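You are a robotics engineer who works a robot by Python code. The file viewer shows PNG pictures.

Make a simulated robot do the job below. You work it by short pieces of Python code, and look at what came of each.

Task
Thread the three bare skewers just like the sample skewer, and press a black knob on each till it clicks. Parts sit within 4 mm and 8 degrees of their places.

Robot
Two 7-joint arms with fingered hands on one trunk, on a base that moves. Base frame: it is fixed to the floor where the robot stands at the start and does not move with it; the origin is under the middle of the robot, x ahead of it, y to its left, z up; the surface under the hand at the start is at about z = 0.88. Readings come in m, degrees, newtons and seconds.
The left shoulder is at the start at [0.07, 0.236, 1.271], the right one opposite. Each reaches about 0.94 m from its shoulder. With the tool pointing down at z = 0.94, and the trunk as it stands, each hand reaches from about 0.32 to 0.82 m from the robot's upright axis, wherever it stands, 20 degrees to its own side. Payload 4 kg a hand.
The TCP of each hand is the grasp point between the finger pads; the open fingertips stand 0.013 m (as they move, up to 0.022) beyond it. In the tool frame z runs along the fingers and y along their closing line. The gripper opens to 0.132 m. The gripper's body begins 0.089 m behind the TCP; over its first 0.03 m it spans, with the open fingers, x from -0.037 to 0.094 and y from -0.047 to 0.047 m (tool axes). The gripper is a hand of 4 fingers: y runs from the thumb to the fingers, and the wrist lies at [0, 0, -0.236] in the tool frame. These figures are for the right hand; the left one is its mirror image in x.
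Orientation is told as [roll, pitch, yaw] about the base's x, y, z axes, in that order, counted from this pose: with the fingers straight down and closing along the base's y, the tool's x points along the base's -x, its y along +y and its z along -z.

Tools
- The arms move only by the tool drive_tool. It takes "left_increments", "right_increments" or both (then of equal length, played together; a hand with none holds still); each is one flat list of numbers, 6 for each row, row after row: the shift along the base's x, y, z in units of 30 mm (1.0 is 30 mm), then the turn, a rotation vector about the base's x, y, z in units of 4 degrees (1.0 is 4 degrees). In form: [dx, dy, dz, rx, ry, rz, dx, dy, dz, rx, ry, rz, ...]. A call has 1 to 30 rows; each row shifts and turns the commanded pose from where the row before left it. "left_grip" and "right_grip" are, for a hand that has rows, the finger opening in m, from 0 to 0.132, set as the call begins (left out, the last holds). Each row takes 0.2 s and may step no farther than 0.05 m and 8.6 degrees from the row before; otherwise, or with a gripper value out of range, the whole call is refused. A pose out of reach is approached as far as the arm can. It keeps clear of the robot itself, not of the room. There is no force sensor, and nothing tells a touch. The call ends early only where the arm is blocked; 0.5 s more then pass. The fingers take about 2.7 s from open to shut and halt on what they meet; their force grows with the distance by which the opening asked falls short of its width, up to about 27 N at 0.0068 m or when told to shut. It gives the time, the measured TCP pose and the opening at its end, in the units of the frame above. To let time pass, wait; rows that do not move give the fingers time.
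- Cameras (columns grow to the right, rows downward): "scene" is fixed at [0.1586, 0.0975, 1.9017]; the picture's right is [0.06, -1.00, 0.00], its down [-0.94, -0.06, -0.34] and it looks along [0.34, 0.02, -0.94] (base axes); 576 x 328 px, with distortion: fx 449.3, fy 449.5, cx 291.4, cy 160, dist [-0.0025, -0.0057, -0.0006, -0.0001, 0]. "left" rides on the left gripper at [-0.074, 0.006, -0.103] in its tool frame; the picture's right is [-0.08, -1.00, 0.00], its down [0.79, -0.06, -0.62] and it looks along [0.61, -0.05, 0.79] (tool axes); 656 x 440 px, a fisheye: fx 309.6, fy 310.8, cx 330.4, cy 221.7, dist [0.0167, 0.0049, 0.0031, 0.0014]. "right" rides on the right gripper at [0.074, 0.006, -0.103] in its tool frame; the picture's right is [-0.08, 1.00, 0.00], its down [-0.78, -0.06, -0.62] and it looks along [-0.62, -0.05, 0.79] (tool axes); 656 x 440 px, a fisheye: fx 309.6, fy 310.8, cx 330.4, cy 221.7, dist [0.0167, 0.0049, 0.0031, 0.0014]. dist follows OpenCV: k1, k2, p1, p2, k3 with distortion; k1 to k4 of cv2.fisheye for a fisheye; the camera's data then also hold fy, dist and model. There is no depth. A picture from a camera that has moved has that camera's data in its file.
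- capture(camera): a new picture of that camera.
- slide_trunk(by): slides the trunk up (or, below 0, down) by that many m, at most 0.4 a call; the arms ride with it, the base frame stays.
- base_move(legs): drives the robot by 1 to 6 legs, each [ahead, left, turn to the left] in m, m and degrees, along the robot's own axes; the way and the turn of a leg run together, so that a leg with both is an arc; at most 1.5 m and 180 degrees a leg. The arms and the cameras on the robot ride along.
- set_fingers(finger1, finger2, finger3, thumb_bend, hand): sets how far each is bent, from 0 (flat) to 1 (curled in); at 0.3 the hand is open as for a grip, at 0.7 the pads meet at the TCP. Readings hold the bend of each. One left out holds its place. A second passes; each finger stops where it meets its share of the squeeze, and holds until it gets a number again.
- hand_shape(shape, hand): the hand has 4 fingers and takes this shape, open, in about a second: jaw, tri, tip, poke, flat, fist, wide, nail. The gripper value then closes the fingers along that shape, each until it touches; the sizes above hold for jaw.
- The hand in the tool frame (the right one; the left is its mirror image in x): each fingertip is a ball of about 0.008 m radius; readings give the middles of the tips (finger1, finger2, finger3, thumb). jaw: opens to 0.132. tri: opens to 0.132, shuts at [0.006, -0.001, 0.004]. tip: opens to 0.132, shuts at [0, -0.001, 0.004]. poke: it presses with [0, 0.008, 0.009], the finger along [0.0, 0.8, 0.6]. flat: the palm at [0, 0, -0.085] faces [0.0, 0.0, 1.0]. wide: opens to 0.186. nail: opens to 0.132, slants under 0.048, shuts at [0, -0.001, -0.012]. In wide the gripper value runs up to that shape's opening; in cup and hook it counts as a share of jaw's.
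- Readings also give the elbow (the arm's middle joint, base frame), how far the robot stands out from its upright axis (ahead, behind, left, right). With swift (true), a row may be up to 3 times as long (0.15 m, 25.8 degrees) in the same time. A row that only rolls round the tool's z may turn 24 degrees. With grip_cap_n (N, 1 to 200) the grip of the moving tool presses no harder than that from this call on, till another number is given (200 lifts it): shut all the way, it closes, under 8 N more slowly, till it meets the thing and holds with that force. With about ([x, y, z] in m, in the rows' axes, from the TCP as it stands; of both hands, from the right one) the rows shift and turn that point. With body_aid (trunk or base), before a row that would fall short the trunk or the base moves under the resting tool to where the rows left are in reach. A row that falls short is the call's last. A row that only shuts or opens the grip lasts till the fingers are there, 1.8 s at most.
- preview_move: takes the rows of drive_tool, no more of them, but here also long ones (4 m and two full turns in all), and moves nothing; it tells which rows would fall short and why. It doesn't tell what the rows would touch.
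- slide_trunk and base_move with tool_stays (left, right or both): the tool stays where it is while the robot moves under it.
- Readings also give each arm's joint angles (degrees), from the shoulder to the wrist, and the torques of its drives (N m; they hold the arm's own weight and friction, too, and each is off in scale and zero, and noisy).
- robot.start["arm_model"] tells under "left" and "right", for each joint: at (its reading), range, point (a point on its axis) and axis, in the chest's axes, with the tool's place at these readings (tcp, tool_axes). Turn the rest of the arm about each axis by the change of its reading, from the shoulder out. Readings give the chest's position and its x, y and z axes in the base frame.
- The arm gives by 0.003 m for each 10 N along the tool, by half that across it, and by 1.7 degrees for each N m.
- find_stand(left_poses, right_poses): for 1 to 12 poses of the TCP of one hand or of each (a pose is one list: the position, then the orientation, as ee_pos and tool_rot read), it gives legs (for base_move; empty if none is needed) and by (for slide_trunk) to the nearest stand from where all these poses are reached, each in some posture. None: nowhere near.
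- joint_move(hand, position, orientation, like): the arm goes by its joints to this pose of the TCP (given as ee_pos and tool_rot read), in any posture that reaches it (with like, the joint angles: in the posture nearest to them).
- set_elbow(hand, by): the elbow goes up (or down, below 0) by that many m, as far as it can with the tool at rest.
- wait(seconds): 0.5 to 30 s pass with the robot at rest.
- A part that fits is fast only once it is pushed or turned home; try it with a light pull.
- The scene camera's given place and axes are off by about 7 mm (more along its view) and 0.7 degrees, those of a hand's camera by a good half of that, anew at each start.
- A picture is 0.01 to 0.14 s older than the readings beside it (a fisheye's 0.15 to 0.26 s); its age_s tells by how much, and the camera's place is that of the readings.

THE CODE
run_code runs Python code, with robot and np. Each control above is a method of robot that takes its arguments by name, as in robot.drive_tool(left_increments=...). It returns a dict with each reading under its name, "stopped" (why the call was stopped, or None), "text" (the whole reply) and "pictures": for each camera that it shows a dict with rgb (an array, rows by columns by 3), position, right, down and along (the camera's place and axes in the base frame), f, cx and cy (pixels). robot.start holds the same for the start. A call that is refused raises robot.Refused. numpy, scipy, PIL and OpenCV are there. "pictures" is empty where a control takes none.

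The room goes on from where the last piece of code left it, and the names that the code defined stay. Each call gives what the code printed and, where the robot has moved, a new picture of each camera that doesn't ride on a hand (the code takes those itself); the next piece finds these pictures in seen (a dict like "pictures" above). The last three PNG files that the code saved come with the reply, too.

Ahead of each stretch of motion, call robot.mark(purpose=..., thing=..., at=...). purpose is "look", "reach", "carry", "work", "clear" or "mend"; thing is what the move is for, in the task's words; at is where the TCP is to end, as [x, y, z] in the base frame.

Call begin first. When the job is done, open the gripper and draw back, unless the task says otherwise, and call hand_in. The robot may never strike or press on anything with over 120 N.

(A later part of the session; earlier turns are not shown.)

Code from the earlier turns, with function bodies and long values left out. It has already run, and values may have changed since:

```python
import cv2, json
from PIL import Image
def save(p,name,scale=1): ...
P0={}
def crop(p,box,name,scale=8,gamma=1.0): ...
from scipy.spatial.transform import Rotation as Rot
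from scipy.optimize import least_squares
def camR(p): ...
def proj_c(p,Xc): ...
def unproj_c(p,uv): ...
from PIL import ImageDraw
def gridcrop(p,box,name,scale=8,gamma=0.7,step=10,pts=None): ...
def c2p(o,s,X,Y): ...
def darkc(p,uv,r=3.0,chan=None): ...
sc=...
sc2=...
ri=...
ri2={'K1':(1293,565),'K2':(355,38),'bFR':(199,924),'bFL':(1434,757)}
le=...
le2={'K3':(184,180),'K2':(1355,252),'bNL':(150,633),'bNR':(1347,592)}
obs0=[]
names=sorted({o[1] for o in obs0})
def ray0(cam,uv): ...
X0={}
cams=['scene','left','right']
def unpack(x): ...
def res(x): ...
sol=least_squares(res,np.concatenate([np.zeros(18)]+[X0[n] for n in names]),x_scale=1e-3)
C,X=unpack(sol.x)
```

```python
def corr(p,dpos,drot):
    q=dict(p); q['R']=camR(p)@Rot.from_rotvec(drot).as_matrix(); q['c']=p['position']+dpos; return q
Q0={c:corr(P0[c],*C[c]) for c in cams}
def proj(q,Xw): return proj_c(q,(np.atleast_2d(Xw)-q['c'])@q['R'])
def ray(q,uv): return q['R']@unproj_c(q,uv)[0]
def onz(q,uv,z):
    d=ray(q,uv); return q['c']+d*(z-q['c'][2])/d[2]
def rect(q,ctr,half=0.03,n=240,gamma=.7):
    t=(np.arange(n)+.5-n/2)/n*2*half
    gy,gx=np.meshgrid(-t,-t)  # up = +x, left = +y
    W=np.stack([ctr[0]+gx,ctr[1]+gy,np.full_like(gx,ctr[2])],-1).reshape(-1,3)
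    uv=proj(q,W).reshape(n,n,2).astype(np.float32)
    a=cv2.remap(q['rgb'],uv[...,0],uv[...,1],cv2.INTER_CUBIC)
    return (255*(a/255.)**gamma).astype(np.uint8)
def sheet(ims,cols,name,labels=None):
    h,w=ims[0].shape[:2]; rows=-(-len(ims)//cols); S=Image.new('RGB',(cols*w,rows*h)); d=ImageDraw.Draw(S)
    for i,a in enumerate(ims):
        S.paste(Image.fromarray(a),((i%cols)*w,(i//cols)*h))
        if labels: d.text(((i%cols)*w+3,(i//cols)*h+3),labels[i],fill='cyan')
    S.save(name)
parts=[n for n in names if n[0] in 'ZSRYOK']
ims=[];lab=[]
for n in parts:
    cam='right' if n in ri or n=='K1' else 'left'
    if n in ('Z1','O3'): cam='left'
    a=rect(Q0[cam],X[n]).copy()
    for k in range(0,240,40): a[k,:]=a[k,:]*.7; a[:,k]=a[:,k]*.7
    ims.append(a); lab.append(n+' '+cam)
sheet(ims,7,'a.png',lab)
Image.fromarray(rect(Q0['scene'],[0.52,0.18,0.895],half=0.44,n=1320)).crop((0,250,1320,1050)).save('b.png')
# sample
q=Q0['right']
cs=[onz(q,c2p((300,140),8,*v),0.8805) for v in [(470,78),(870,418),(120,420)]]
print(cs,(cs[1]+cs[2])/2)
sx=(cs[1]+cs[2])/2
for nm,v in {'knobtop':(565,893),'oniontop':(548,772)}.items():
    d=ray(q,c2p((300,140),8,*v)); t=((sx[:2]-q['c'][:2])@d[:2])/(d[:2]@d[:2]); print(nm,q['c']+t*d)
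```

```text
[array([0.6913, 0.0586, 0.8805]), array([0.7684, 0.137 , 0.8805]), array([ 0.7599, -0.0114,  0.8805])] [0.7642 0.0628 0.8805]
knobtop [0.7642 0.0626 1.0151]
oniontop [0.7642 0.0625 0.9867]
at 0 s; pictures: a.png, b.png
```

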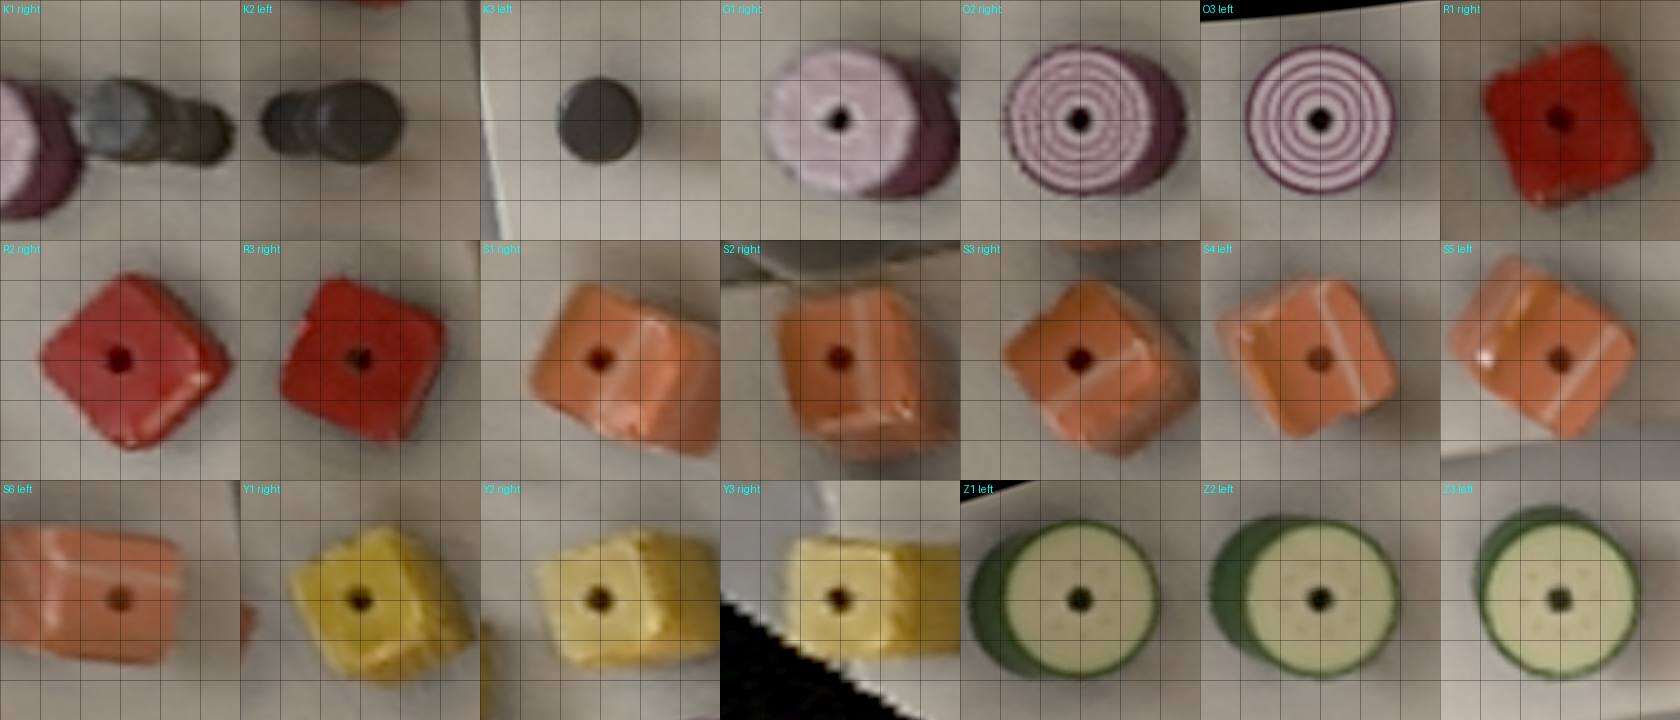

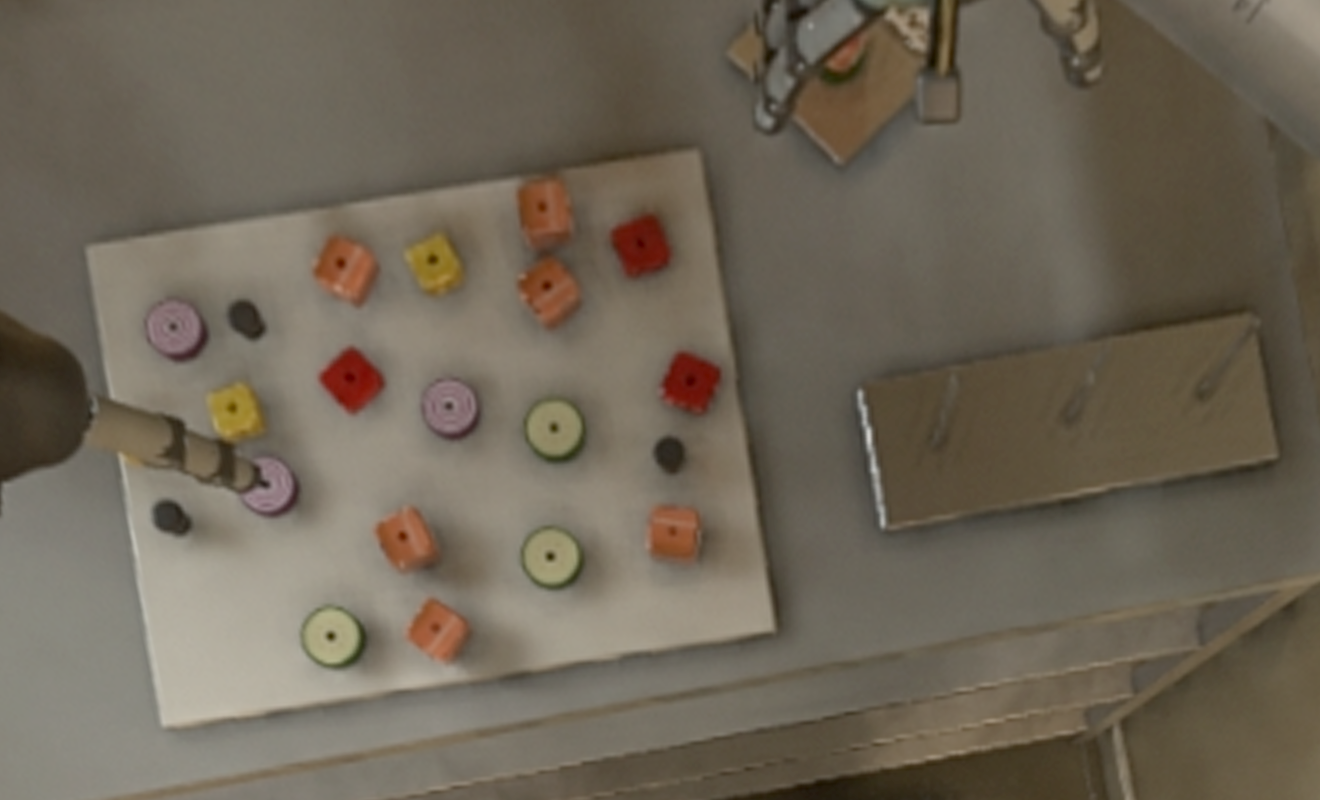

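```python
R0=np.diag([-1.,1,-1])
def rpy2R(rpy): return Rot.from_euler('xyz',rpy,degrees=True).as_matrix()@R0
def R2rpy(R): return Rot.from_matrix(R@R0).as_euler('xyz',degrees=True)
for c in ['left','right','left']:
    r=robot.capture(camera=c); p=r['pictures'][c]
    print(r['text'])
    if c+'_ee_pos' in r:
        Rt=rpy2R(r[c+'_tool_rot']); print(Rt.T@(p['position']-r[c+'_ee_pos'])); print(Rt.T@camR(p))
    print(list(r.keys()))
print({k:v for k,v in robot.start['pictures']['scene'].items() if k!='rgb'}, robot.start['pictures'].keys())
import inspect
print([m for m in dir(robot) if not m.startswith('_')])
```

```text
taken
['stopped', 'text', 'taken', 'pictures']
taken
['stopped', 'text', 'taken', 'pictures']
taken
['stopped', 'text', 'taken', 'pictures']
{'position': array([0.1586, 0.0975, 1.9017]), 'right': array([ 0.061 , -0.9981,  0.    ]), 'down': array([-0.9378, -0.0573, -0.3424]), 'along': array([ 0.3418,  0.0209, -0.9395]), 'f': 449.3, 'cx': 291.4, 'cy': 160.0, 'fy': 449.5, 'dist': array([-0.0025, -0.0057, -0.0006, -0.0001,  0.    ]), 'model': 'radial', 'age_s': 0.036} dict_keys(['scene', 'right', 'left'])
['Refused', 'start']
at 0 s; pictures: none, as the robot has not moved
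```

```python
S=robot.start
for c in ['left','right']:
    p=P0[c];Rt=rpy2R(S[c+'_tool_rot']); print(Rt.T@(p['position']-S[c+'_ee_pos'])); print(Rt.T@camR(p))
    print(S['pictures'][c]['position'])
robot.mark(purpose='reach',thing='zucchini slice',at=[0.4225,0.2531,0.893])
r=robot.hand_shape(shape='tip',hand='left'); print(r['text'])
p=robot.capture(camera='left')['pictures']['left']; save(p,'a.png',2); print(p['position'],camR(p)); Ptip=p; Rtip=r
```

```text
[-0.0743  0.0063 -0.1015]
[[-0.0781  0.7839  0.6159]
 [-0.9969 -0.0628 -0.0465]
 [ 0.0022 -0.6177  0.7864]]
[0.4809 0.4641 1.2173]
[ 0.0746  0.005  -0.1051]
[[-0.0776 -0.7846 -0.6151]
 [ 0.997  -0.0624 -0.0461]
 [-0.0022 -0.6168  0.7871]]
[0.5043 0.0342 1.2903]
time: 0.9
left_ee_pos: [0.4069, 0.4577, 1.1156]
left_tool_rot: [-0.1, 0.0, 0.0]
left_grip_width: 0.132
left_shape: tip
left_bend: [0.05, 0.3, 0.05, 0.25]
left_fingertips: [[-0.0229, 0.1, -0.0086], [0.0001, 0.0739, 0.0046], [0.0237, 0.0993, -0.0092], [0.0004, -0.0765, 0.0032]]
left_joint angles: [-4.3, 128.3, 4.0, 116.1, -69.7, 33.0, -144.9]
left_joint torques: [9.61, 17.02, 9.47, -3.41, 0.16, -0.01, 0.04]
left_elbow: [0.1165, 0.5077, 1.4894]
right_ee_pos: [0.5785, 0.0291, 1.1856]
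right_tool_rot: [-0.2, 0.1, 0.0]
right_grip_width: 0.1318
right_shape: jaw
right_bend: [0.3, 0.3, 0.3, 0.3]
right_fingertips: [[0.0225, 0.0739, 0.0052], [0.0, 0.0737, 0.0049], [-0.0231, 0.074, 0.005], [-0.0001, -0.0746, 0.0042]]
right_joint angles: [128.7, -7.4, -118.3, 59.9, -83.8, 49.2, 60.0]
right_joint torques: [26.36, 9.8, 5.06, -4.91, 0.09, 0.12, -0.04]
right_elbow: [0.3471, -0.1633, 1.4732]
trunk travel left (down, up): [-0.75, 0.19]
robot x, y, heading: [0.0003, 0.0026, -0.2]
stands out: [0.632, 0.288, 0.593, 0.298]
chest position: [0.0055, 0.0033, 1.2719]
chest axes: [[1.0, 0.0, -0.0031], [0.0, 1.0, -0.002], [0.0031, 0.002, 1.0]]
[0.4814 0.4643 1.217 ] [[ 0.078  -0.7832 -0.6168]
 [-0.997  -0.0611 -0.0485]
 [ 0.0003  0.6187 -0.7856]]
at 1 s; pictures: scene, a.png
```

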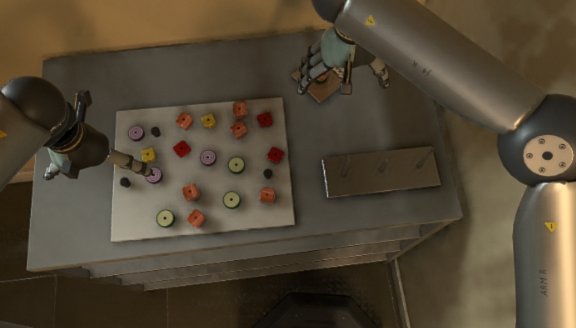

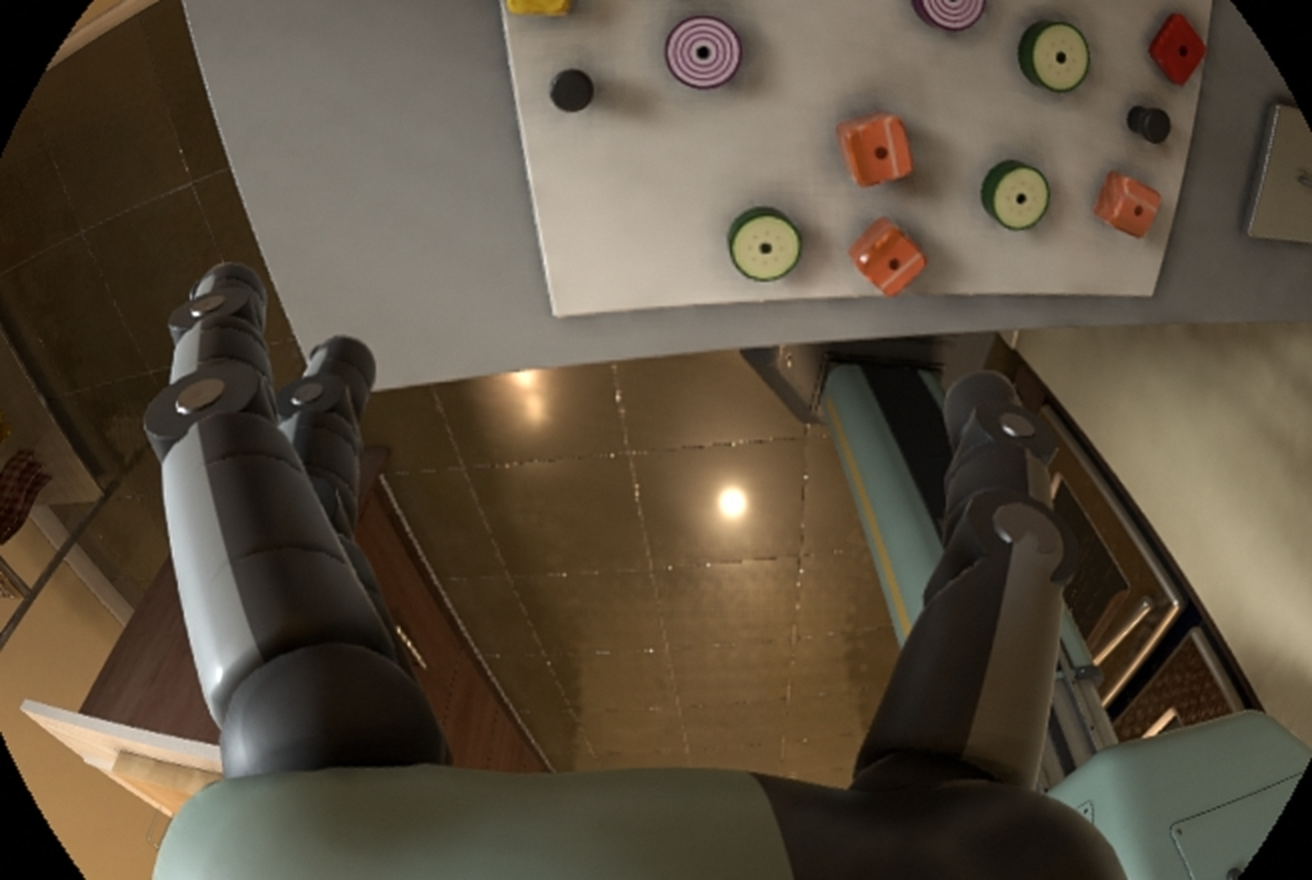

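```python
from scipy.spatial import ConvexHull
ZB=0.8798
DIM={'Z':('c',0.040,0.015),'O':('c',0.038,0.0125),'R':('s',0.034,0.0105),'S':('s',0.030,0.0245),'Y':('s',0.028,0.0187),'K':('c',0.0205,0.022)}
def outline(kind,w,yaw,rc=0.003,n=48):
    if kind=='c':
        t=np.linspace(0,2*np.pi,n,endpoint=False); return np.stack([np.cos(t),np.sin(t)],1)*w/2
    o=[]
    for k in range(4):
        t=np.radians(k*90+np.linspace(0,90,6)); c=(w/2-rc)*np.sqrt(2)*np.array([np.cos(np.radians(45+90*k)),np.sin(np.radians(45+90*k))])
        o.append(c+rc*np.stack([np.cos(t),np.sin(t)],1))
    o=np.concatenate(o); a=np.radians(yaw); return o@np.array([[np.cos(a),np.sin(a)],[-np.sin(a),np.cos(a)]])
def prism(t,xy,yaw,zb,w=None,h=None,rc=0.0025):
    kind,w0,h0=DIM[t]; w=w or w0; h=h or h0
    e=rc if kind=='s' else 0.0005
    L=[]
    for dz,dw in [(0,2*e),(.3*e,.6*e),(e,0),(h-e,0),(h-.3*e,.6*e),(h,2*e)]:
        o=outline(kind,w-dw,yaw,max(rc-dw/2,1e-4))+np.array(xy); L.append(np.c_[o,np.full(len(o),zb+dz)])
    return np.concatenate(L)
def colmask(rgb,t):
    a=rgb.astype(float)+4; R,G,B=a[...,0],a[...,1],a[...,2]
    if t=='R': s=(R-G)/(R+G); return np.clip((s-.15)/.3,0,1)
    if t=='S': s=(R-G)/(R+G); return np.clip((s-.10)/.12,0,1)
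    if t=='Y': s=(G-B)/(G+B); return np.clip((s-.16)/.2,0,1)
def render(q,pts,box,ss=4):
    uv=proj(q,pts); h=uv[ConvexHull(uv).vertices]
    m=np.zeros(((box[3]-box[1])*ss,(box[2]-box[0])*ss),np.uint8)
    cv2.fillConvexPoly(m,np.round((((h-np.array(box[:2]))+.5)*ss-.5)*16).astype(np.int32),255,cv2.LINE_AA,4)
    return cv2.resize(m,(box[2]-box[0],box[3]-box[1]),interpolation=cv2.INTER_AREA)/255.
def yawcost(q,t,xy,yaws,zb=None):
    zb=ZB if zb is None else zb
    uv=proj(q,np.concatenate([prism(t,xy,y,zb) for y in (0,45)])); H,W=q['rgb'].shape[:2]
    box=[max(int(uv[:,0].min())-2,0),max(int(uv[:,1].min())-2,0),min(int(uv[:,0].max())+3,W),min(int(uv[:,1].max())+3,H)]
    m=colmask(q['rgb'][box[1]:box[3],box[0]:box[2]],t)
    return np.array([((render(q,prism(t,xy,y,zb),box)-m)**2).sum() for y in yaws])
YAW={}; ys=np.arange(0,90,1.)
for n in parts:
    if n[0] in 'RSY':
        tot=0;s=''
        for cam,d in [('scene',sc),('right',ri),('left',le)]:
            if n in d:
                cst=yawcost(Q0[cam],n[0],X[n][:2],ys); tot=tot+cst; s+=f' {cam} {ys[cst.argmin()]}'
        YAW[n]=ys[np.argmin(tot)]; print(n,YAW[n],s)
    else: YAW[n]=0
POS={n:X[n].copy() for n in parts}
def clearance(n,yaw,left,extra=0.016):
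    w=DIM[n[0]][1]+extra; a=np.radians(yaw); ey=np.array([-np.sin(a),np.cos(a)]); ex=np.array([np.cos(a),np.sin(a)])
    c=POS[n][:2]; pin=[c+ey*(w/2+.009),c-ey*(w/2+.009)]; sp=[c+ey*yy+ex*s*.023 for s in(1,-1) for yy in (.1,.092)]
    m1=m2=1
    for o in left:
        if o==n: continue
        ol=outline(DIM[o[0]][0],DIM[o[0]][1],YAW[o])+POS[o][:2]; ol=ol.astype(np.float32)*1000
        f=lambda p:-cv2.pointPolygonTest(ol,(float(p[0]*1000),float(p[1]*1000)),True)/1000-.009
        m1=min(m1,*[f(p) for p in pin])
        if o[0] in 'SYKZO': m2=min(m2,*[f(p)+(0.008 if o[0]=='O' else 0.003 if o[0]=='Z' else 0) for p in sp])
    return m1,m2
for n in parts:
    yy=[y for y in np.arange(40,165,15)] if n[0] in 'ZOK' else [y for y in YAW[n]+np.array([0,90,180]) if 10<y<190]
    print(n,[(int(y),*[int(1000*v) for v in clearance(n,y,parts)]) for y in yy])
```

```text
R1 22.0  scene 22.0 right 21.0
R2 44.0  scene 43.0 right 44.0
R3 67.0  scene 68.0 right 67.0 left 66.0
S1 62.0  scene 67.0 right 61.0
S2 10.0  scene 4.0 right 12.0
S3 39.0  scene 42.0 right 38.0
S4 26.0  scene 24.0 left 27.0
S5 61.0  scene 60.0 left 61.0
S6 88.0  scene 84.0 left 88.0
Y1 27.0  scene 21.0 right 27.0
Y2 16.0  scene 17.0 right 16.0
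Y3 1.0  right 1.0
K1 [(40, 2, -16), (55, 9, -12), (70, 11, -10), (85, 7, -11), (100, 8, 0), (115, 12, -7), (130, 11, 17), (145, 4, 24), (160, -1, 22)]
K2 [(40, 3, -3), (55, 0, -22), (70, 0, 2), (85, 0, 15), (100, 3, 16), (115, 5, 14), (130, 9, 21), (145, 15, 36), (160, 22, 51)]
K3 [(40, 14, 88), (55, 18, 100), (70, 11, 91), (85, 5, 67), (100, 3, 42), (115, 5, 17), (130, 9, 4), (145, 14, 12), (160, 20, 5)]
O1 [(40, 9, 13), (55, 18, -7), (70, 17, -3), (85, 16, -8), (100, 13, -2), (115, 8, -1), (130, 9, 0), (145, 12, -1), (160, 2, 13)]
O2 [(40, 28, 2), (55, 32, -19), (70, 29, -9), (85, 31, -21), (100, 31, -6), (115, 22, -5), (130, 13, -2), (145, 5, -1), (160, 2, -1)]
O3 [(40, 15, 10), (55, 17, 21), (70, 8, 28), (85, 0, 4), (100, -5, -17), (115, -5, -2), (130, -3, -15), (145, 3, -23), (160, 12, -8)]
R1 [(22, 12, 1), (112, 28, 22)]
R2 [(44, 25, -10), (134, 15, -1)]
R3 [(67, 0, -17), (157, 39, 70)]
S1 [(62, 16, -9), (152, 13, 4)]
S2 [(100, -7, 14)]
S3 [(39, 12, -12), (129, 3, 11)]
S4 [(26, 25, -3), (116, 3, 5)]
S5 [(61, 22, 40), (151, 17, 50)]
S6 [(88, 3, 69), (178, 23, 82)]
Y1 [(27, 8, 8), (117, 28, -7)]
Y2 [(16, 8, 8), (106, -5, 22)]
Y3 [(91, 9, 19), (181, 10, -5)]
Z1 [(40, 29, 0), (55, 29, -1), (70, 22, -14), (85, 19, -6), (100, 21, -16), (115, 26, -7), (130, 20, -14), (145, 12, -13), (160, 7, -7)]
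Z2 [(40, 24, -10), (55, 27, -14), (70, 22, 8), (85, 19, 33), (100, 21, 56), (115, 26, 64), (130, 34, 45), (145, 33, 23), (160, 26, 0)]
Z3 [(40, 17, 103), (55, 17, 113), (70, 22, 101), (85, 30, 88), (100, 39, 70), (115, 39, 51), (130, 29, 30), (145, 20, 12), (160, 11, 1)]
at 1 s; pictures: none, as the robot has not moved
```

```python
import functools
def cand(n):
    return list(np.arange(55,150,7.5)) if n[0] in 'ZOK' else [y for y in YAW[n]+np.array([0,90,180]) if 20<y<165]
PAIR={(n,y,o):clearance(n,y,[o]) for n in parts for y in cand(n) for o in parts if o!=n}
def best(n,left):
    b=None
    for y in cand(n):
        m1=min([PAIR[n,y,o][0] for o in left if o!=n]+[1]); m2=min([PAIR[n,y,o][1] for o in left if o!=n]+[1])
        c=abs(y-100)/30+max(0,.010-m1)*1000+max(0,.012-m2)*800
        if b is None or c<b[0]: b=(c,y,m1,m2)
    return b
def search(seq):
    st={frozenset(parts):(0,[])}
    for t in seq:
        ns={}
        for L,(c,path) in st.items():
            for n in L:
                if n[0]!=t: continue
                b=best(n,L); k=L-{n}
                if k not in ns or ns[k][0]>c+b[0]: ns[k]=(c+b[0],path+[(n,b[1],int(b[2]*1000),int(b[3]*1000))])
        st=ns
    return list(st.values())[0]
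for seq in ['ZSRYSOK'*3,'ZSRYSO'*3+'KKK','ZZZSSSRRRYYYSSSOOOKKK']:
    c,p=search(seq); print(round(c,1),[(a,float(b),c_,d) for a,b,c_,d in p])
def rows_between(p0,Ra,p1,Rb,n):
    rv=Rot.from_matrix(Rb@Ra.T).as_rotvec(degrees=True)
    return list(np.tile(np.r_[(np.array(p1)-p0)/.03/n,rv/4/n],n))
RA=rpy2R([0,-45,52]); print(RA)
print(robot.preview_move(right_increments=rows_between(np.array(r['right_ee_pos']),rpy2R([0,0,0]),[0.385,-0.335,1.04],RA,10))['text'])
a=rows_between(np.array(r['left_ee_pos']),rpy2R([0,0,0]),[0.42,.25,.893],rpy2R([0,0,100]),8)
b=rows_between(np.array([0.42,.25,.893]),rpy2R([0,0,100]),[0.533,-.183,1.04],rpy2R([0,0,100]),8)
c=rows_between(np.array([0.533,-.183,1.04]),rpy2R([0,0,100]),[0.533,-.183,.93],rpy2R([0,0,100]),2)
d=rows_between(np.array([0.533,-.183,.93]),rpy2R([0,0,100]),[0.576,.505,.893],rpy2R([0,0,70]),8)
print(robot.preview_move(left_increments=a+b+c+d)['text'])
```

```text
12.6 [('Z2', 100.0, 21, 56), ('S5', 61.0, 22, 40), ('R1', 112.0, 28, 22), ('Y3', 91.0, 9, 19), ('S4', 116.0, 44, 49), ('O2', 100.0, 31, 52), ('K2', 130.0, 9, 21), ('Z1', 100.0, 24, 17), ('S3', 39.0, 14, 33), ('R2', 134.0, 26, 81), ('Y1', 117.0, 28, 78), ('S2', 100.0, 91, 100), ('O3', 62.5, 12, 29), ('K3', 100.0, 38, 42), ('Z3', 100.0, 103, 215), ('S6', 88.0, 45, 291), ('R3', 67.0, 215, 201), ('Y2', 106.0, 14, 128), ('S1', 62.0, 32, 18), ('O1', 100.0, 38, 72), ('K1', 100.0, 1000, 1000)]
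19.2 [('Z2', 100.0, 21, 56), ('S5', 61.0, 22, 40), ('R1', 112.0, 28, 22), ('Y3', 91.0, 9, 19), ('S4', 116.0, 44, 49), ('O2', 100.0, 31, 52), ('Z1', 100.0, 24, 17), ('S3', 39.0, 14, 33), ('R2', 134.0, 26, 81), ('Y1', 117.0, 28, 78), ('S2', 100.0, 91, 59), ('O3', 62.5, 12, 29), ('Z3', 100.0, 90, 181), ('S6', 88.0, 3, 127), ('R3', 157.0, 39, 70), ('Y2', 106.0, 14, 32), ('S1', 62.0, 32, 18), ('O1', 92.5, 40, 12), ('K3', 100.0, 99, 199), ('K2', 100.0, 266, 313), ('K1', 100.0, 1000, 1000)]
45.4 [('Z3', 100.0, 39, 70), ('Z2', 100.0, 21, 56), ('Z1', 100.0, 24, 17), ('S3', 129.0, 3, 19), ('S5', 61.0, 22, 107), ('S4', 116.0, 46, 110), ('R2', 134.0, 15, 13), ('R1', 112.0, 28, 22), ('R3', 157.0, 39, 70), ('Y2', 106.0, -5, 22), ('Y3', 91.0, 9, 19), ('Y1', 27.0, 8, 8), ('S2', 100.0, 90, 43), ('S1', 62.0, 32, 18), ('S6', 88.0, 3, 127), ('O1', 92.5, 40, 12), ('O3', 100.0, 50, 72), ('O2', 100.0, 111, 102), ('K3', 100.0, 99, 199), ('K2', 100.0, 266, 313), ('K1', 100.0, 1000, 1000)]
[[-0.4353 -0.788   0.4353]
 [-0.5572  0.6157  0.5572]
 [-0.7071  0.     -0.7071]]
every row is in reach
right fingertips at the last pose, as now bent (base frame): [[0.316, -0.301, 1.021], [0.326, -0.289, 1.037], [0.336, -0.276, 1.054], [0.443, -0.381, 1.038]]
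left hand would fall short: row 10, 11, 12, 13, 14, 15, 16, 17, 18, 19, 20, 21, 22, 23 (row 10: joint 1, 2 at its end (1 is at the shoulder); short by 0.03 m and 0.0 degrees; another posture of the arm reaches the last pose; with body_aid the robot looks for a place from which the rows are in reach)
left fingertips at the last pose, as now bent (base frame): [[0.488, 0.559, 0.904], [0.504, 0.529, 0.89], [0.473, 0.516, 0.904], [0.645, 0.478, 0.892]]
at 1 s; pictures: scene
```

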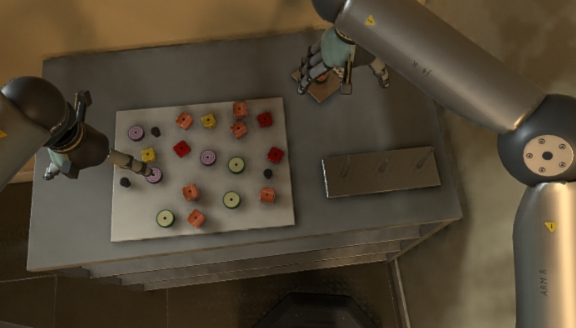

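```python
AM=robot.start['arm_model']
CH=np.array(robot.start['chest position']); CA=np.array(robot.start['chest axes']).T
def fk(side,q,full=False):
    m=AM[side]; T=np.eye(4); pts=[]
    for i in range(7):
        ax=np.array(m['axis'][i]); ax/=np.linalg.norm(ax); p=np.array(m['point'][i])
        pts.append(T[:3,:3]@p+T[:3,3])
        Rr=Rot.from_rotvec(ax*np.radians(q[i]-m['at'][i])).as_matrix()
        A=np.eye(4); A[:3,:3]=Rr; A[:3,3]=p-Rr@p; T=T@A
    pos=CH+CA@(T[:3,:3]@np.array(m['tcp'])+T[:3,3]); Rt=CA@T[:3,:3]@np.array(m['tool_axes']).T
    if full: return pos,Rt,[CH+CA@p for p in pts]
    return pos,Rt
def ik(side,pos,Rt,q0,wm=0.0,dz=0):
    rg=np.array(AM[side]['range']); mid=rg.mean(1); hw=(rg[:,1]-rg[:,0])/2
    def f(q):
        p,R=fk(side,q); return np.r_[(p+[0,0,dz]-pos)*1000,Rot.from_matrix(R@Rt.T).as_rotvec()*300,wm*((q-mid)/hw)**3,(q-q0)*.001]
    s=least_squares(f,np.clip(q0,rg[:,0]+.1,rg[:,1]-.1),bounds=(rg[:,0],rg[:,1]),max_nfev=60)
    return s.x,np.linalg.norm(s.fun[:6]),np.minimum(s.x-rg[:,0],rg[:,1]-s.x).min()
rng=np.random.default_rng(0); rg=np.array(AM['left']['range'])
for nm,pos,yaw in [('T3hi',[.533,-.183,1.05],100),('T3lo',[.533,-.183,.93],100),('Z2',[.4225,.253,.893],100),('O1',[.576,.505,.893],100),('start',[.4066,.4576,1.1158],0)]:
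    out=[]
    for k in range(14):
        q,e,m=ik('left',np.array(pos),rpy2R([0,0,yaw]),rng.uniform(rg[:,0],rg[:,1]),wm=1)
        if e<1 and all(np.abs(q-o[0]).max()>15 for o in out): out.append((q,m))
    print(nm)
    for q,m in out: print('  ',q.round(0),round(m),fk('left',q,True)[2][3].round(2))
```

```text
T3hi
T3lo
Z2
   [-60. 140.  36. 124. -50.   1.  -7.] 6 [0.32 0.45 1.39]
   [ 103.   51. -120.  122.  -69.   -3.  -11.] 15 [0.31 0.49 1.31]
O1
   [ 99.   5. 121.  68.  63.  20.  25.] 21 [0.41 0.29 1.31]
   [-65. 138.  19.  74. -42.  31. -46.] 1 [0.32 0.46 1.36]
   [  32.   21.   13.   76.   24. -115.  146.] 0 [0.27 0.37 1.02]
   [  98.   53. -120.   65.  -71.   14.  -66.] 13 [0.3  0.5  1.29]
start
   [ 139.  -12.  115.  117.   55.   37. -106.] 11 [0.31 0.19 1.53]
   [  -5.  133.   -0.  116.  -63.   35. -143.] 14 [0.12 0.49 1.5 ]
at 1 s; pictures: none, as the robot has not moved
```

```python
import time
_M={}
for s in ['left','right']:
    ax=np.array(AM[s]['axis']); ax/=np.linalg.norm(ax,axis=1,keepdims=True)
    _M[s]=(ax,np.array(AM[s]['point']),np.array(AM[s]['at']),np.array(AM[s]['tcp']),np.array(AM[s]['tool_axes']).T,np.array(AM[s]['range']))
def fkj(s,q):
    ax,pt,at,tcp,ta,_=_M[s]; R=np.eye(3); t=np.zeros(3); A=[];Pp=[]
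    for i in range(7):
        A.append(R@ax[i]); Pp.append(R@pt[i]+t)
        Rr=cv2.Rodrigues(ax[i]*np.radians(q[i]-at[i]))[0]
        t=R@(pt[i]-Rr@pt[i])+t; R=R@Rr
    p=R@tcp+t; A=np.array(A);Pp=np.array(Pp)
    return p,R@ta,np.r_[np.cross(A,p-Pp).T,A.T*.3],Pp
def ik2(s,pos,Rt,q,it=60):
    rg=_M[s][5]; q=np.array(q,float)
    for k in range(it):
        p,R,J,_=fkj(s,q); e=np.r_[pos-p,cv2.Rodrigues(Rt@R.T)[0].ravel()*.3]
        Ji=J.T@np.linalg.inv(J@J.T+1e-5*np.eye(6))
        g=np.exp(-(q-rg[:,0])/12)-np.exp(-(rg[:,1]-q)/12)
        dq=np.degrees(Ji@e)+(np.eye(7)-Ji@J)@g*(12 if k<it-5 else 0)
        dq*=min(1,12/np.abs(dq).max()); q=np.clip(q+dq,rg[:,0],rg[:,1])
    return q,np.linalg.norm(e),np.minimum(q-rg[:,0],rg[:,1]-q).min()
def tochest(stand,pos,Rt):
    x,y,h,dz=stand; Rz=Rot.from_euler('z',h,degrees=True).as_matrix()
    return Rz.T@(np.array(pos)-[x,y,0])-[0.005,0,1.272+dz],Rz.T@Rt
tour=[([.4225,.253,.893],100),([.3726,.327,.893],61),([.50,.525,.893],91),([.576,.505,.893],100),([.651,.257,.893],100),([.4365,.171,.893],88),([.46,.1,1.06],100),([.5,0,1.05],100),([.533,-.183,1.05],100),([.533,-.183,.93],100)]
seeds={'cur':[-30,135,20,116,-60,20,-60],'out':[103,51,-120,122,-69,-3,-11],'in':[99,5,121,68,63,20,25]}
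t0=time.time()
for stand in [(0,0,-20,0),(0,0,-30,0),(0,0,-20,.12),(0,0,-30,.12),(0,0,-40,.12),(0,-.15,0,.12),(0,-.25,0,.12),(0,-.12,-15,.06),(0,-.12,-15,.15),(0,0,0,.15)]:
    for nm,q in seeds.items():
        ms=[]
        for pos,yaw in tour:
            q,e,m=ik2('left',*tochest(stand,pos,rpy2R([0,0,yaw])),q,40); ms.append(int(m) if e<.002 else -1)
        print(stand,nm,min(ms),ms)
print(time.time()-t0)
```

```text
(0, 0, -20, 0) cur -1 [7, 4, 34, 31, 8, 9, 10, 0, -1, -1]
(0, 0, -20, 0) out 4 [5, 4, 18, 5, 12, 10, 10, 18, 22, 22]
(0, 0, -20, 0) in -1 [7, 4, 29, 24, 20, 2, -1, -1, -1, -1]
(0, 0, -30, 0) cur 1 [3, 2, 27, 36, 2, 4, 1, 13, 20, 22]
(0, 0, -30, 0) out 1 [4, 2, 30, 29, 3, 4, 1, 13, 20, 22]
(0, 0, -30, 0) in -1 [3, 2, 37, 29, 21, 3, 0, -1, -1, -1]
(0, 0, -20, 0.12) cur 1 [1, 17, 41, 15, 14, 19, 13, 20, 22, 22]
(0, 0, -20, 0.12) out 13 [22, 18, 33, 26, 21, 22, 13, 20, 22, 22]
(0, 0, -20, 0.12) in -1 [11, 16, 22, 22, 21, 1, -1, -1, -1, -1]
(0, 0, -30, 0.12) cur 6 [17, 15, 41, 47, 13, 18, 6, 16, 21, 23]
(0, 0, -30, 0.12) out 6 [18, 16, 43, 38, 20, 18, 6, 16, 21, 23]
(0, 0, -30, 0.12) in -1 [16, 15, 20, 19, 22, 10, 2, -1, -1, -1]
(0, 0, -40, 0.12) cur -1 [15, 16, 41, 44, 26, 14, 0, 12, -1, -1]
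(0, 0, -40, 0.12) out -1 [16, 16, 33, 44, 28, 14, -1, 8, 19, 23]
(0, 0, -40, 0.12) in -1 [15, 13, 21, 16, 18, 14, -1, 2, -1, -1]
(0, -0.15, 0, 0.12) cur -1 [-1, 4, -1, -1, -1, -1, 6, -1, -1, -1]
(0, -0.15, 0, 0.12) out -1 [25, 26, 24, -1, 19, 22, 16, 21, 22, 20]
(0, -0.15, 0, 0.12) in -1 [11, 20, 5, -1, 20, 2, -1, -1, -1, -1]
(0, -0.25, 0, 0.12) cur -1 [0, 6, -1, -1, -1, -1, 15, 3, -1, -1]
(0, -0.25, 0, 0.12) out -1 [26, 27, -1, -1, -1, 24, 11, 17, 22, 23]
(0, -0.25, 0, 0.12) in -1 [22, 24, -1, -1, -1, 13, 5, -1, -1, -1]
(0, -0.12, -15, 0.06) cur -1 [23, 22, 22, -1, -1, 15, 11, 8, -1, -1]
(0, -0.12, -15, 0.06) out 5 [17, 24, 18, 17, 18, 16, 5, 15, 22, 23]
(0, -0.12, -15, 0.06) in -1 [21, 24, 20, 16, 22, 12, 3, -1, -1, -1]
(0, -0.12, -15, 0.15) cur 2 [2, 33, 17, 24, 26, 29, 10, 18, 22, 24]
(0, -0.12, -15, 0.15) out 10 [34, 34, 34, 25, 26, 29, 10, 18, 22, 24]
(0, -0.12, -15, 0.15) in -1 [19, 20, 19, -1, 24, 11, 4, -1, -1, -1]
(0, 0, 0, 0.15) cur -1 [-1, -1, -1, -1, -1, -1, -1, -1, -1, -1]
(0, 0, 0, 0.15) out -1 [25, 27, 27, 25, 23, 23, 22, 23, -1, -1]
(0, 0, 0, 0.15) in -1 [-1, 3, 23, 23, 10, -1, -1, -1, -1, -1]
2.646306276321411
at 1 s; pictures: none, as the robot has not moved
```

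```python
tour=[([.4225,.253,.893],100),([.3726,.327,.893],61),([.3726,.327,.96],61),([.50,.525,.893],91),([.576,.505,.893],100),([.651,.257,.893],100),([.5985,.254,.893],39),([.4365,.171,.893],88),([.45,.16,1.0],100),([.48,.07,1.045],100),([.5,0,1.045],100),([.5,0,.93],100),([.517,-.094,1.045],100),([.533,-.183,1.045],100),([.533,-.183,.93],100)]
for stand in [(0,0,-15,.15),(0,0,-20,.15),(0,0,-25,.15),(0,0,-20,.18),(0,-.05,-15,.15),(0,-.08,-12,.15),(-.03,-.05,-20,.15),(0,-.05,-20,.15)]:
    q=seeds['out'];ms=[];Q=[]
    for pos,yaw in tour:
        q,e,m=ik2('left',*tochest(stand,pos,rpy2R([0,0,yaw])),q,80); ms.append(int(m) if e<.002 else -1);Q.append(q)
    print(stand,min(ms),ms)
    if stand==(0,0,-20,.15): print(np.array(Q).round(0))
poses=[list(p)+[0,0,y] for p,y in [tour[i] for i in (0,1,3,4,5,7,9,10,13,14)]]
print(robot.find_stand(left_poses=poses)['text'])
```

```text
(0, 0, -15, 0.15) 15 [27, 24, 15, 32, 27, 25, 26, 24, 17, 20, 22, 23, 23, 19, 16]
(0, 0, -20, 0.15) 13 [26, 22, 13, 38, 28, 25, 27, 25, 16, 18, 21, 23, 22, 22, 22]
[[  62.   77. -105.  118.  -54.  -24.  -26.]
 [  47.   91.  -98.  121.  -43.  -24.  -78.]
 [  44.   98.  -85.  130.  -53.  -20.  -73.]
 [  41.   89.  -85.   80.  -46.    6.  -76.]
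 [  53.   78.  -89.   64.  -55.    8.  -71.]
 [  74.   55. -106.   70.  -59.    1.  -43.]
 [  75.   61. -109.   85.  -57.   -4.  -98.]
 [  68.   63. -108.  116.  -59.  -25.  -25.]
 [  95.   64. -120.  127.  -68.  -13.   -0.]
 [ 105.   46. -123.  122.  -66.   -2.   12.]
 [ 105.   34. -123.  112.  -63.    3.   16.]
 [  86.   32. -118.  101.  -60.   -9.    7.]
 [ 104.   18. -122.   98.  -61.    9.   18.]
 [ 101.    4. -121.   79.  -62.   17.   16.]
 [  84.    2. -118.   65.  -62.    6.    6.]]
(0, 0, -25, 0.15) 12 [24, 21, 12, 46, 33, 24, 27, 25, 13, 16, 19, 23, 22, 22, 23]
(0, 0, -20, 0.18) 17 [30, 27, 17, 41, 32, 27, 29, 28, 18, 19, 21, 24, 23, 22, 22]
(0, -0.05, -15, 0.15) 16 [30, 27, 19, 31, 27, 25, 27, 25, 16, 18, 20, 23, 22, 22, 22]
(0, -0.08, -12, 0.15) 16 [29, 31, 23, 29, 29, 25, 27, 25, 16, 17, 20, 23, 22, 22, 22]
(-0.03, -0.05, -20, 0.15) 14 [32, 30, 21, 34, 29, 26, 27, 26, 14, 16, 19, 23, 21, 22, 23]
(0, -0.05, -20, 0.15) 14 [28, 26, 17, 38, 29, 25, 27, 27, 14, 15, 19, 23, 22, 22, 23]
legs: [[-0.075, 0.075, 0.0], [0.0, 0.0, -60.0]]
by: 0.0
at 1 s; pictures: scene
```

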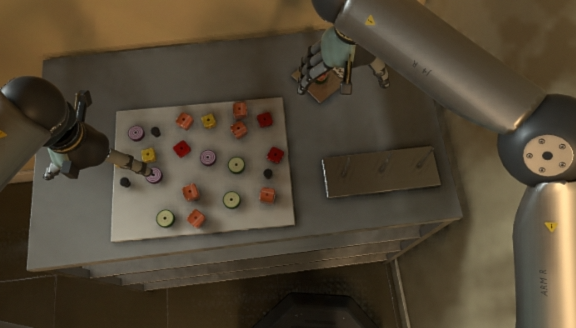

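```python
robot.mark(purpose='reach',thing='zucchini slice',at=[0.4225,0.2531,0.893])
r1=robot.slide_trunk(by=0.15); print(r1['stopped'],r1['left_ee_pos'])
r=robot.base_move(legs=[[0.0,-0.02,-20]]); print(r['text'])
LOG=[]
def snap(cam,r,tag=''):
    p=robot.capture(camera=cam)['pictures'][cam]; p=dict(p); p['cam']=cam; p['tag']=tag
    if cam!='scene':
        p['ee']=np.array(r[cam+'_ee_pos']); p['rpy']=np.array(r[cam+'_tool_rot']); p['tips']=np.array(r[cam+'_fingertips']); p['w']=r[cam+'_grip_width']
    p['id']=len(LOG); LOG.append(p); return p
pl=snap('left',r,'stand'); pr=snap('right',r,'stand'); ps=snap('scene',r,'stand')
save(pl,'a.png',2); save(pr,'b.png',2); save(ps,'c.png',3)
```

```text
None [0.4064, 0.4568, 1.2655]
time: 8.0
left_ee_pos: [0.5046, 0.3315, 1.2661]
left_tool_rot: [-0.1, 0.0, -14.0]
left_grip_width: 0.132
left_shape: tip
left_bend: [0.01, 0.3, 0.01, 0.3]
left_fingertips: [[-0.0227, 0.1008, -0.0111], [0.0001, 0.0739, 0.0046], [0.0238, 0.101, -0.0109], [-0.0004, -0.0761, 0.0045]]
left_joint angles: [-4.1, 128.2, 3.9, 116.3, -69.8, 33.0, -144.9]
left_joint torques: [9.42, 17.35, 9.13, -3.45, 0.21, 0.02, 0.07]
left_elbow: [0.2338, 0.4513, 1.6359]
right_ee_pos: [0.5671, -0.1271, 1.3373]
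right_tool_rot: [0.0, 0.2, -14.0]
right_grip_width: 0.1318
right_shape: jaw
right_bend: [0.3, 0.3, 0.3, 0.3]
right_fingertips: [[0.0225, 0.0739, 0.0052], [0.0, 0.0737, 0.0049], [-0.0231, 0.074, 0.005], [-0.0001, -0.0746, 0.0042]]
right_joint angles: [128.7, -7.3, -118.3, 60.1, -83.7, 49.1, 60.2]
right_joint torques: [26.43, 9.95, 5.22, -4.71, 0.07, 0.13, -0.03]
right_elbow: [0.297, -0.2587, 1.621]
trunk travel left (down, up): [-0.9, 0.04]
robot x, y, heading: [-0.0031, -0.014, -14.2]
stands out: [0.632, 0.288, 0.593, 0.297]
chest position: [0.0033, -0.0108, 1.4204]
chest axes: [[0.97, -0.2431, -0.0031], [0.2431, 0.97, -0.002], [0.0035, 0.0012, 1.0]]
stopped in leg 1: the robot was blocked (the scanner: something stands in an arm's way); the commanded pose is now the measured one
at 8 s; pictures: scene, a.png, b.png, c.png
```

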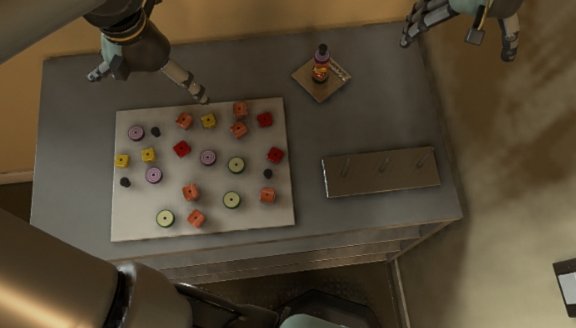

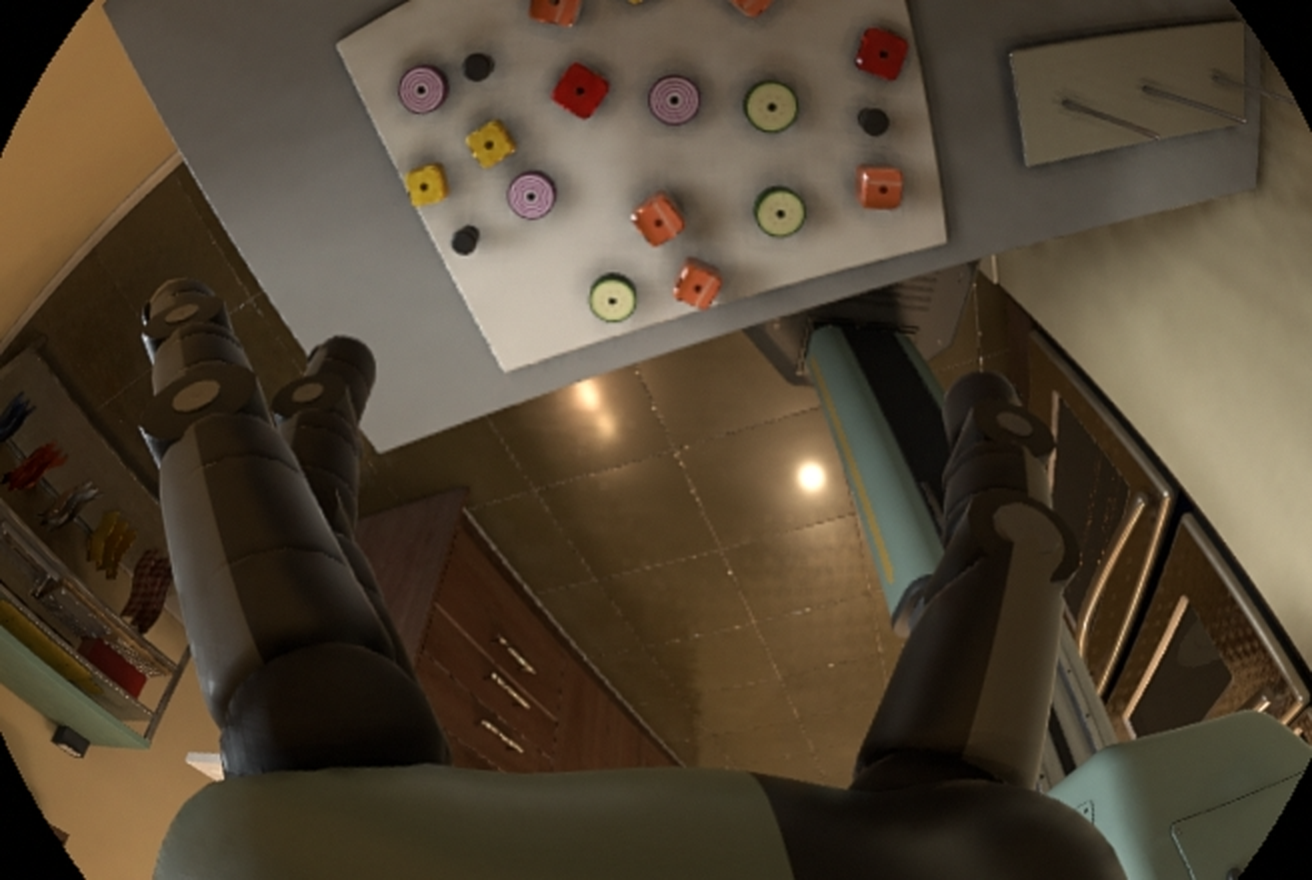

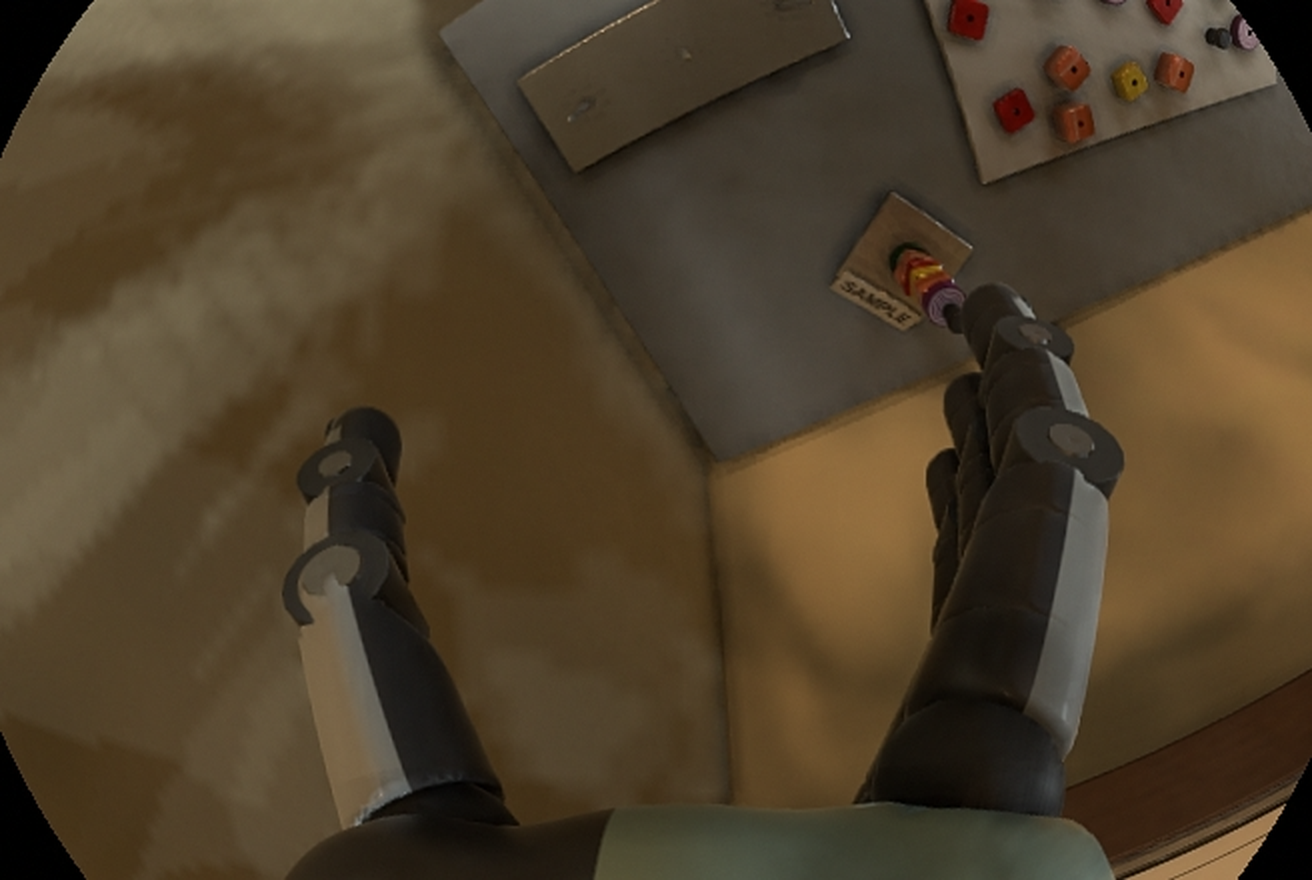

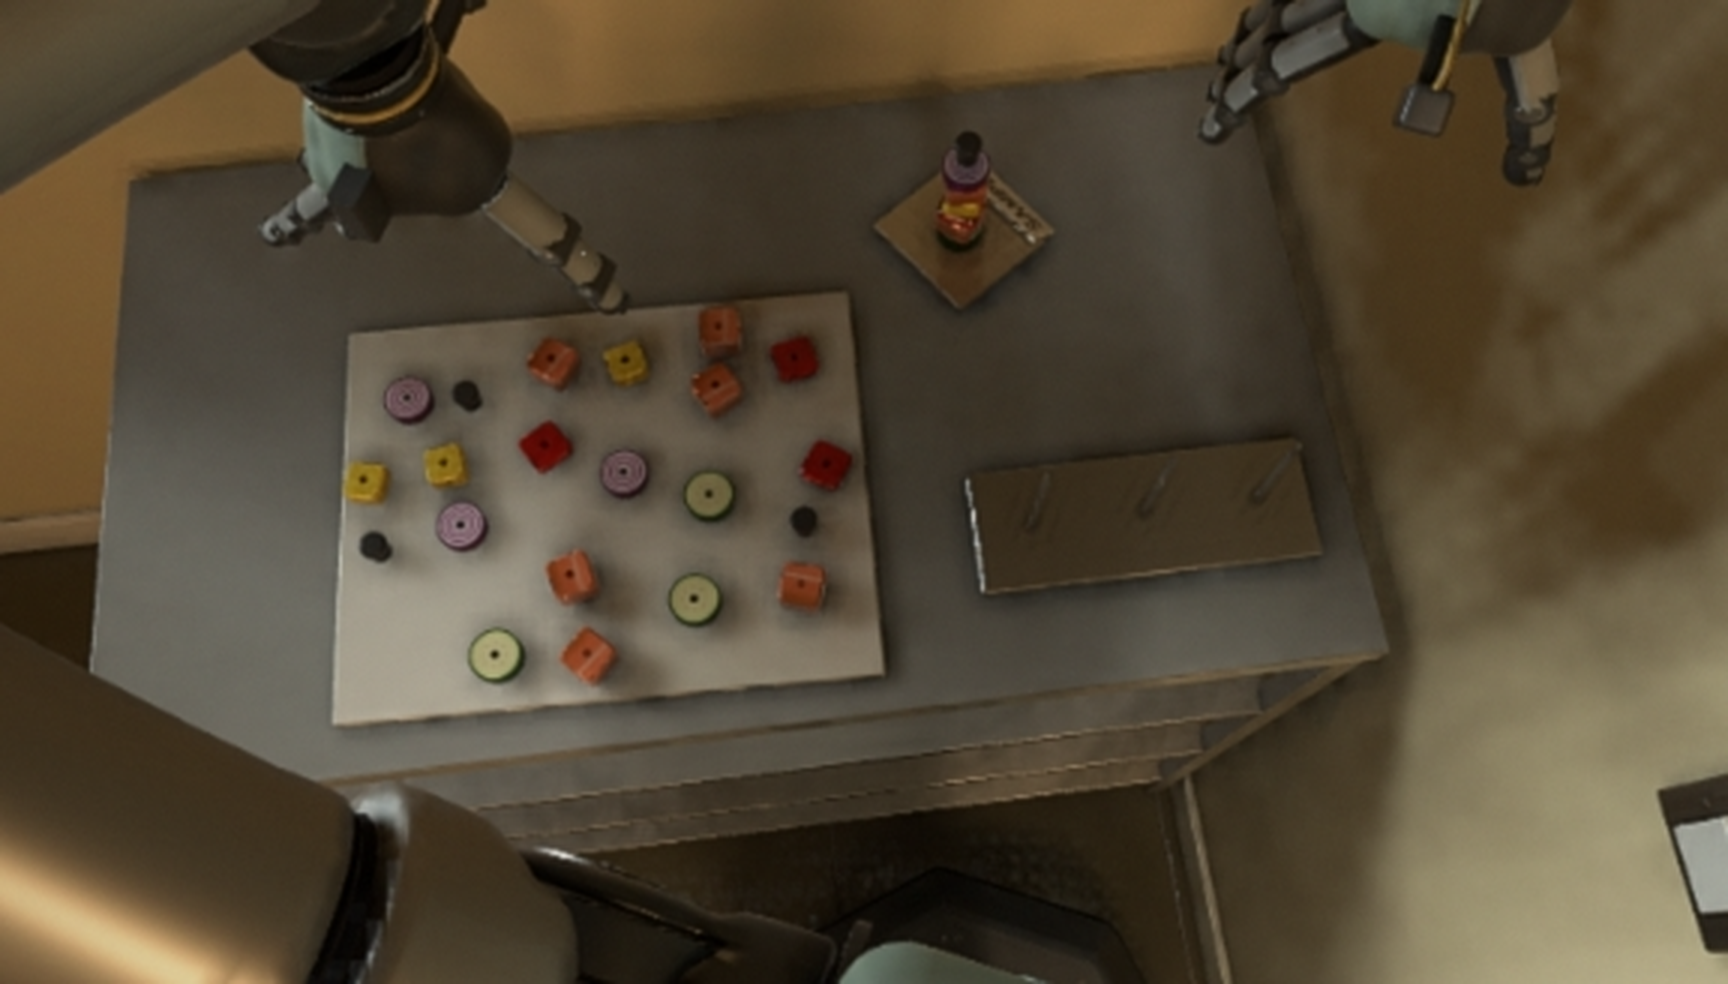

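```python
def nom(p):
    q=dict(p); q['R']=camR(p); q['c']=np.array(p['position']); return q
qr=nom(pr); print(qr['c'])
for uv in [(655,334),(600,364),(535,392),(655,400),(590,432),(358,232),(358,300),(360,395),(655,104)]:
    d=ray(qr,uv); print(uv,d,'elev',np.degrees(np.arcsin(d[2])).round(1),'az',np.degrees(np.arctan2(d[1],d[0])).round(1))
qs=Q0['scene']
for uv in [(43,60),(415,21),(462,217),(27,270)]: print(onz(qs,uv,0.872))
gridcrop(pr,(480,280,656,440),'a.png',6,0.6,20)
gridcrop(P0['right'],(480,280,656,440),'b.png',6,0.6,20)
```

```text
[ 0.496  -0.1015  1.4404]
(655, 334) [ 0.7559  0.6223 -0.2034] elev -11.7 az 39.5
(600, 364) [ 0.8492  0.4802 -0.2197] elev -12.7 az 29.5
(535, 392) [ 0.9264  0.2959 -0.2326] elev -13.5 az 17.7
(655, 400) [ 0.8209  0.5681 -0.0584] elev -3.3 az 34.7
(590, 432) [ 0.9124  0.4042 -0.0641] elev -3.7 az 23.9
(358, 232) [ 0.6318 -0.1206 -0.7657] elev -50.0 az -10.8
(358, 300) [ 0.775  -0.1691 -0.609 ] elev -37.5 az -12.3
(360, 395) [ 0.9141 -0.2126 -0.3453] elev -20.2 az -13.1
(655, 104) [ 0.3139  0.7671 -0.5596] elev -34.0 az 67.7
[0.7758 0.7967 0.872 ]
[ 0.9616 -0.1934  0.872 ]
[ 0.4189 -0.2859  0.872 ]
[0.2358 0.6956 0.872 ]
at 8 s; pictures: a.png, b.png
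```

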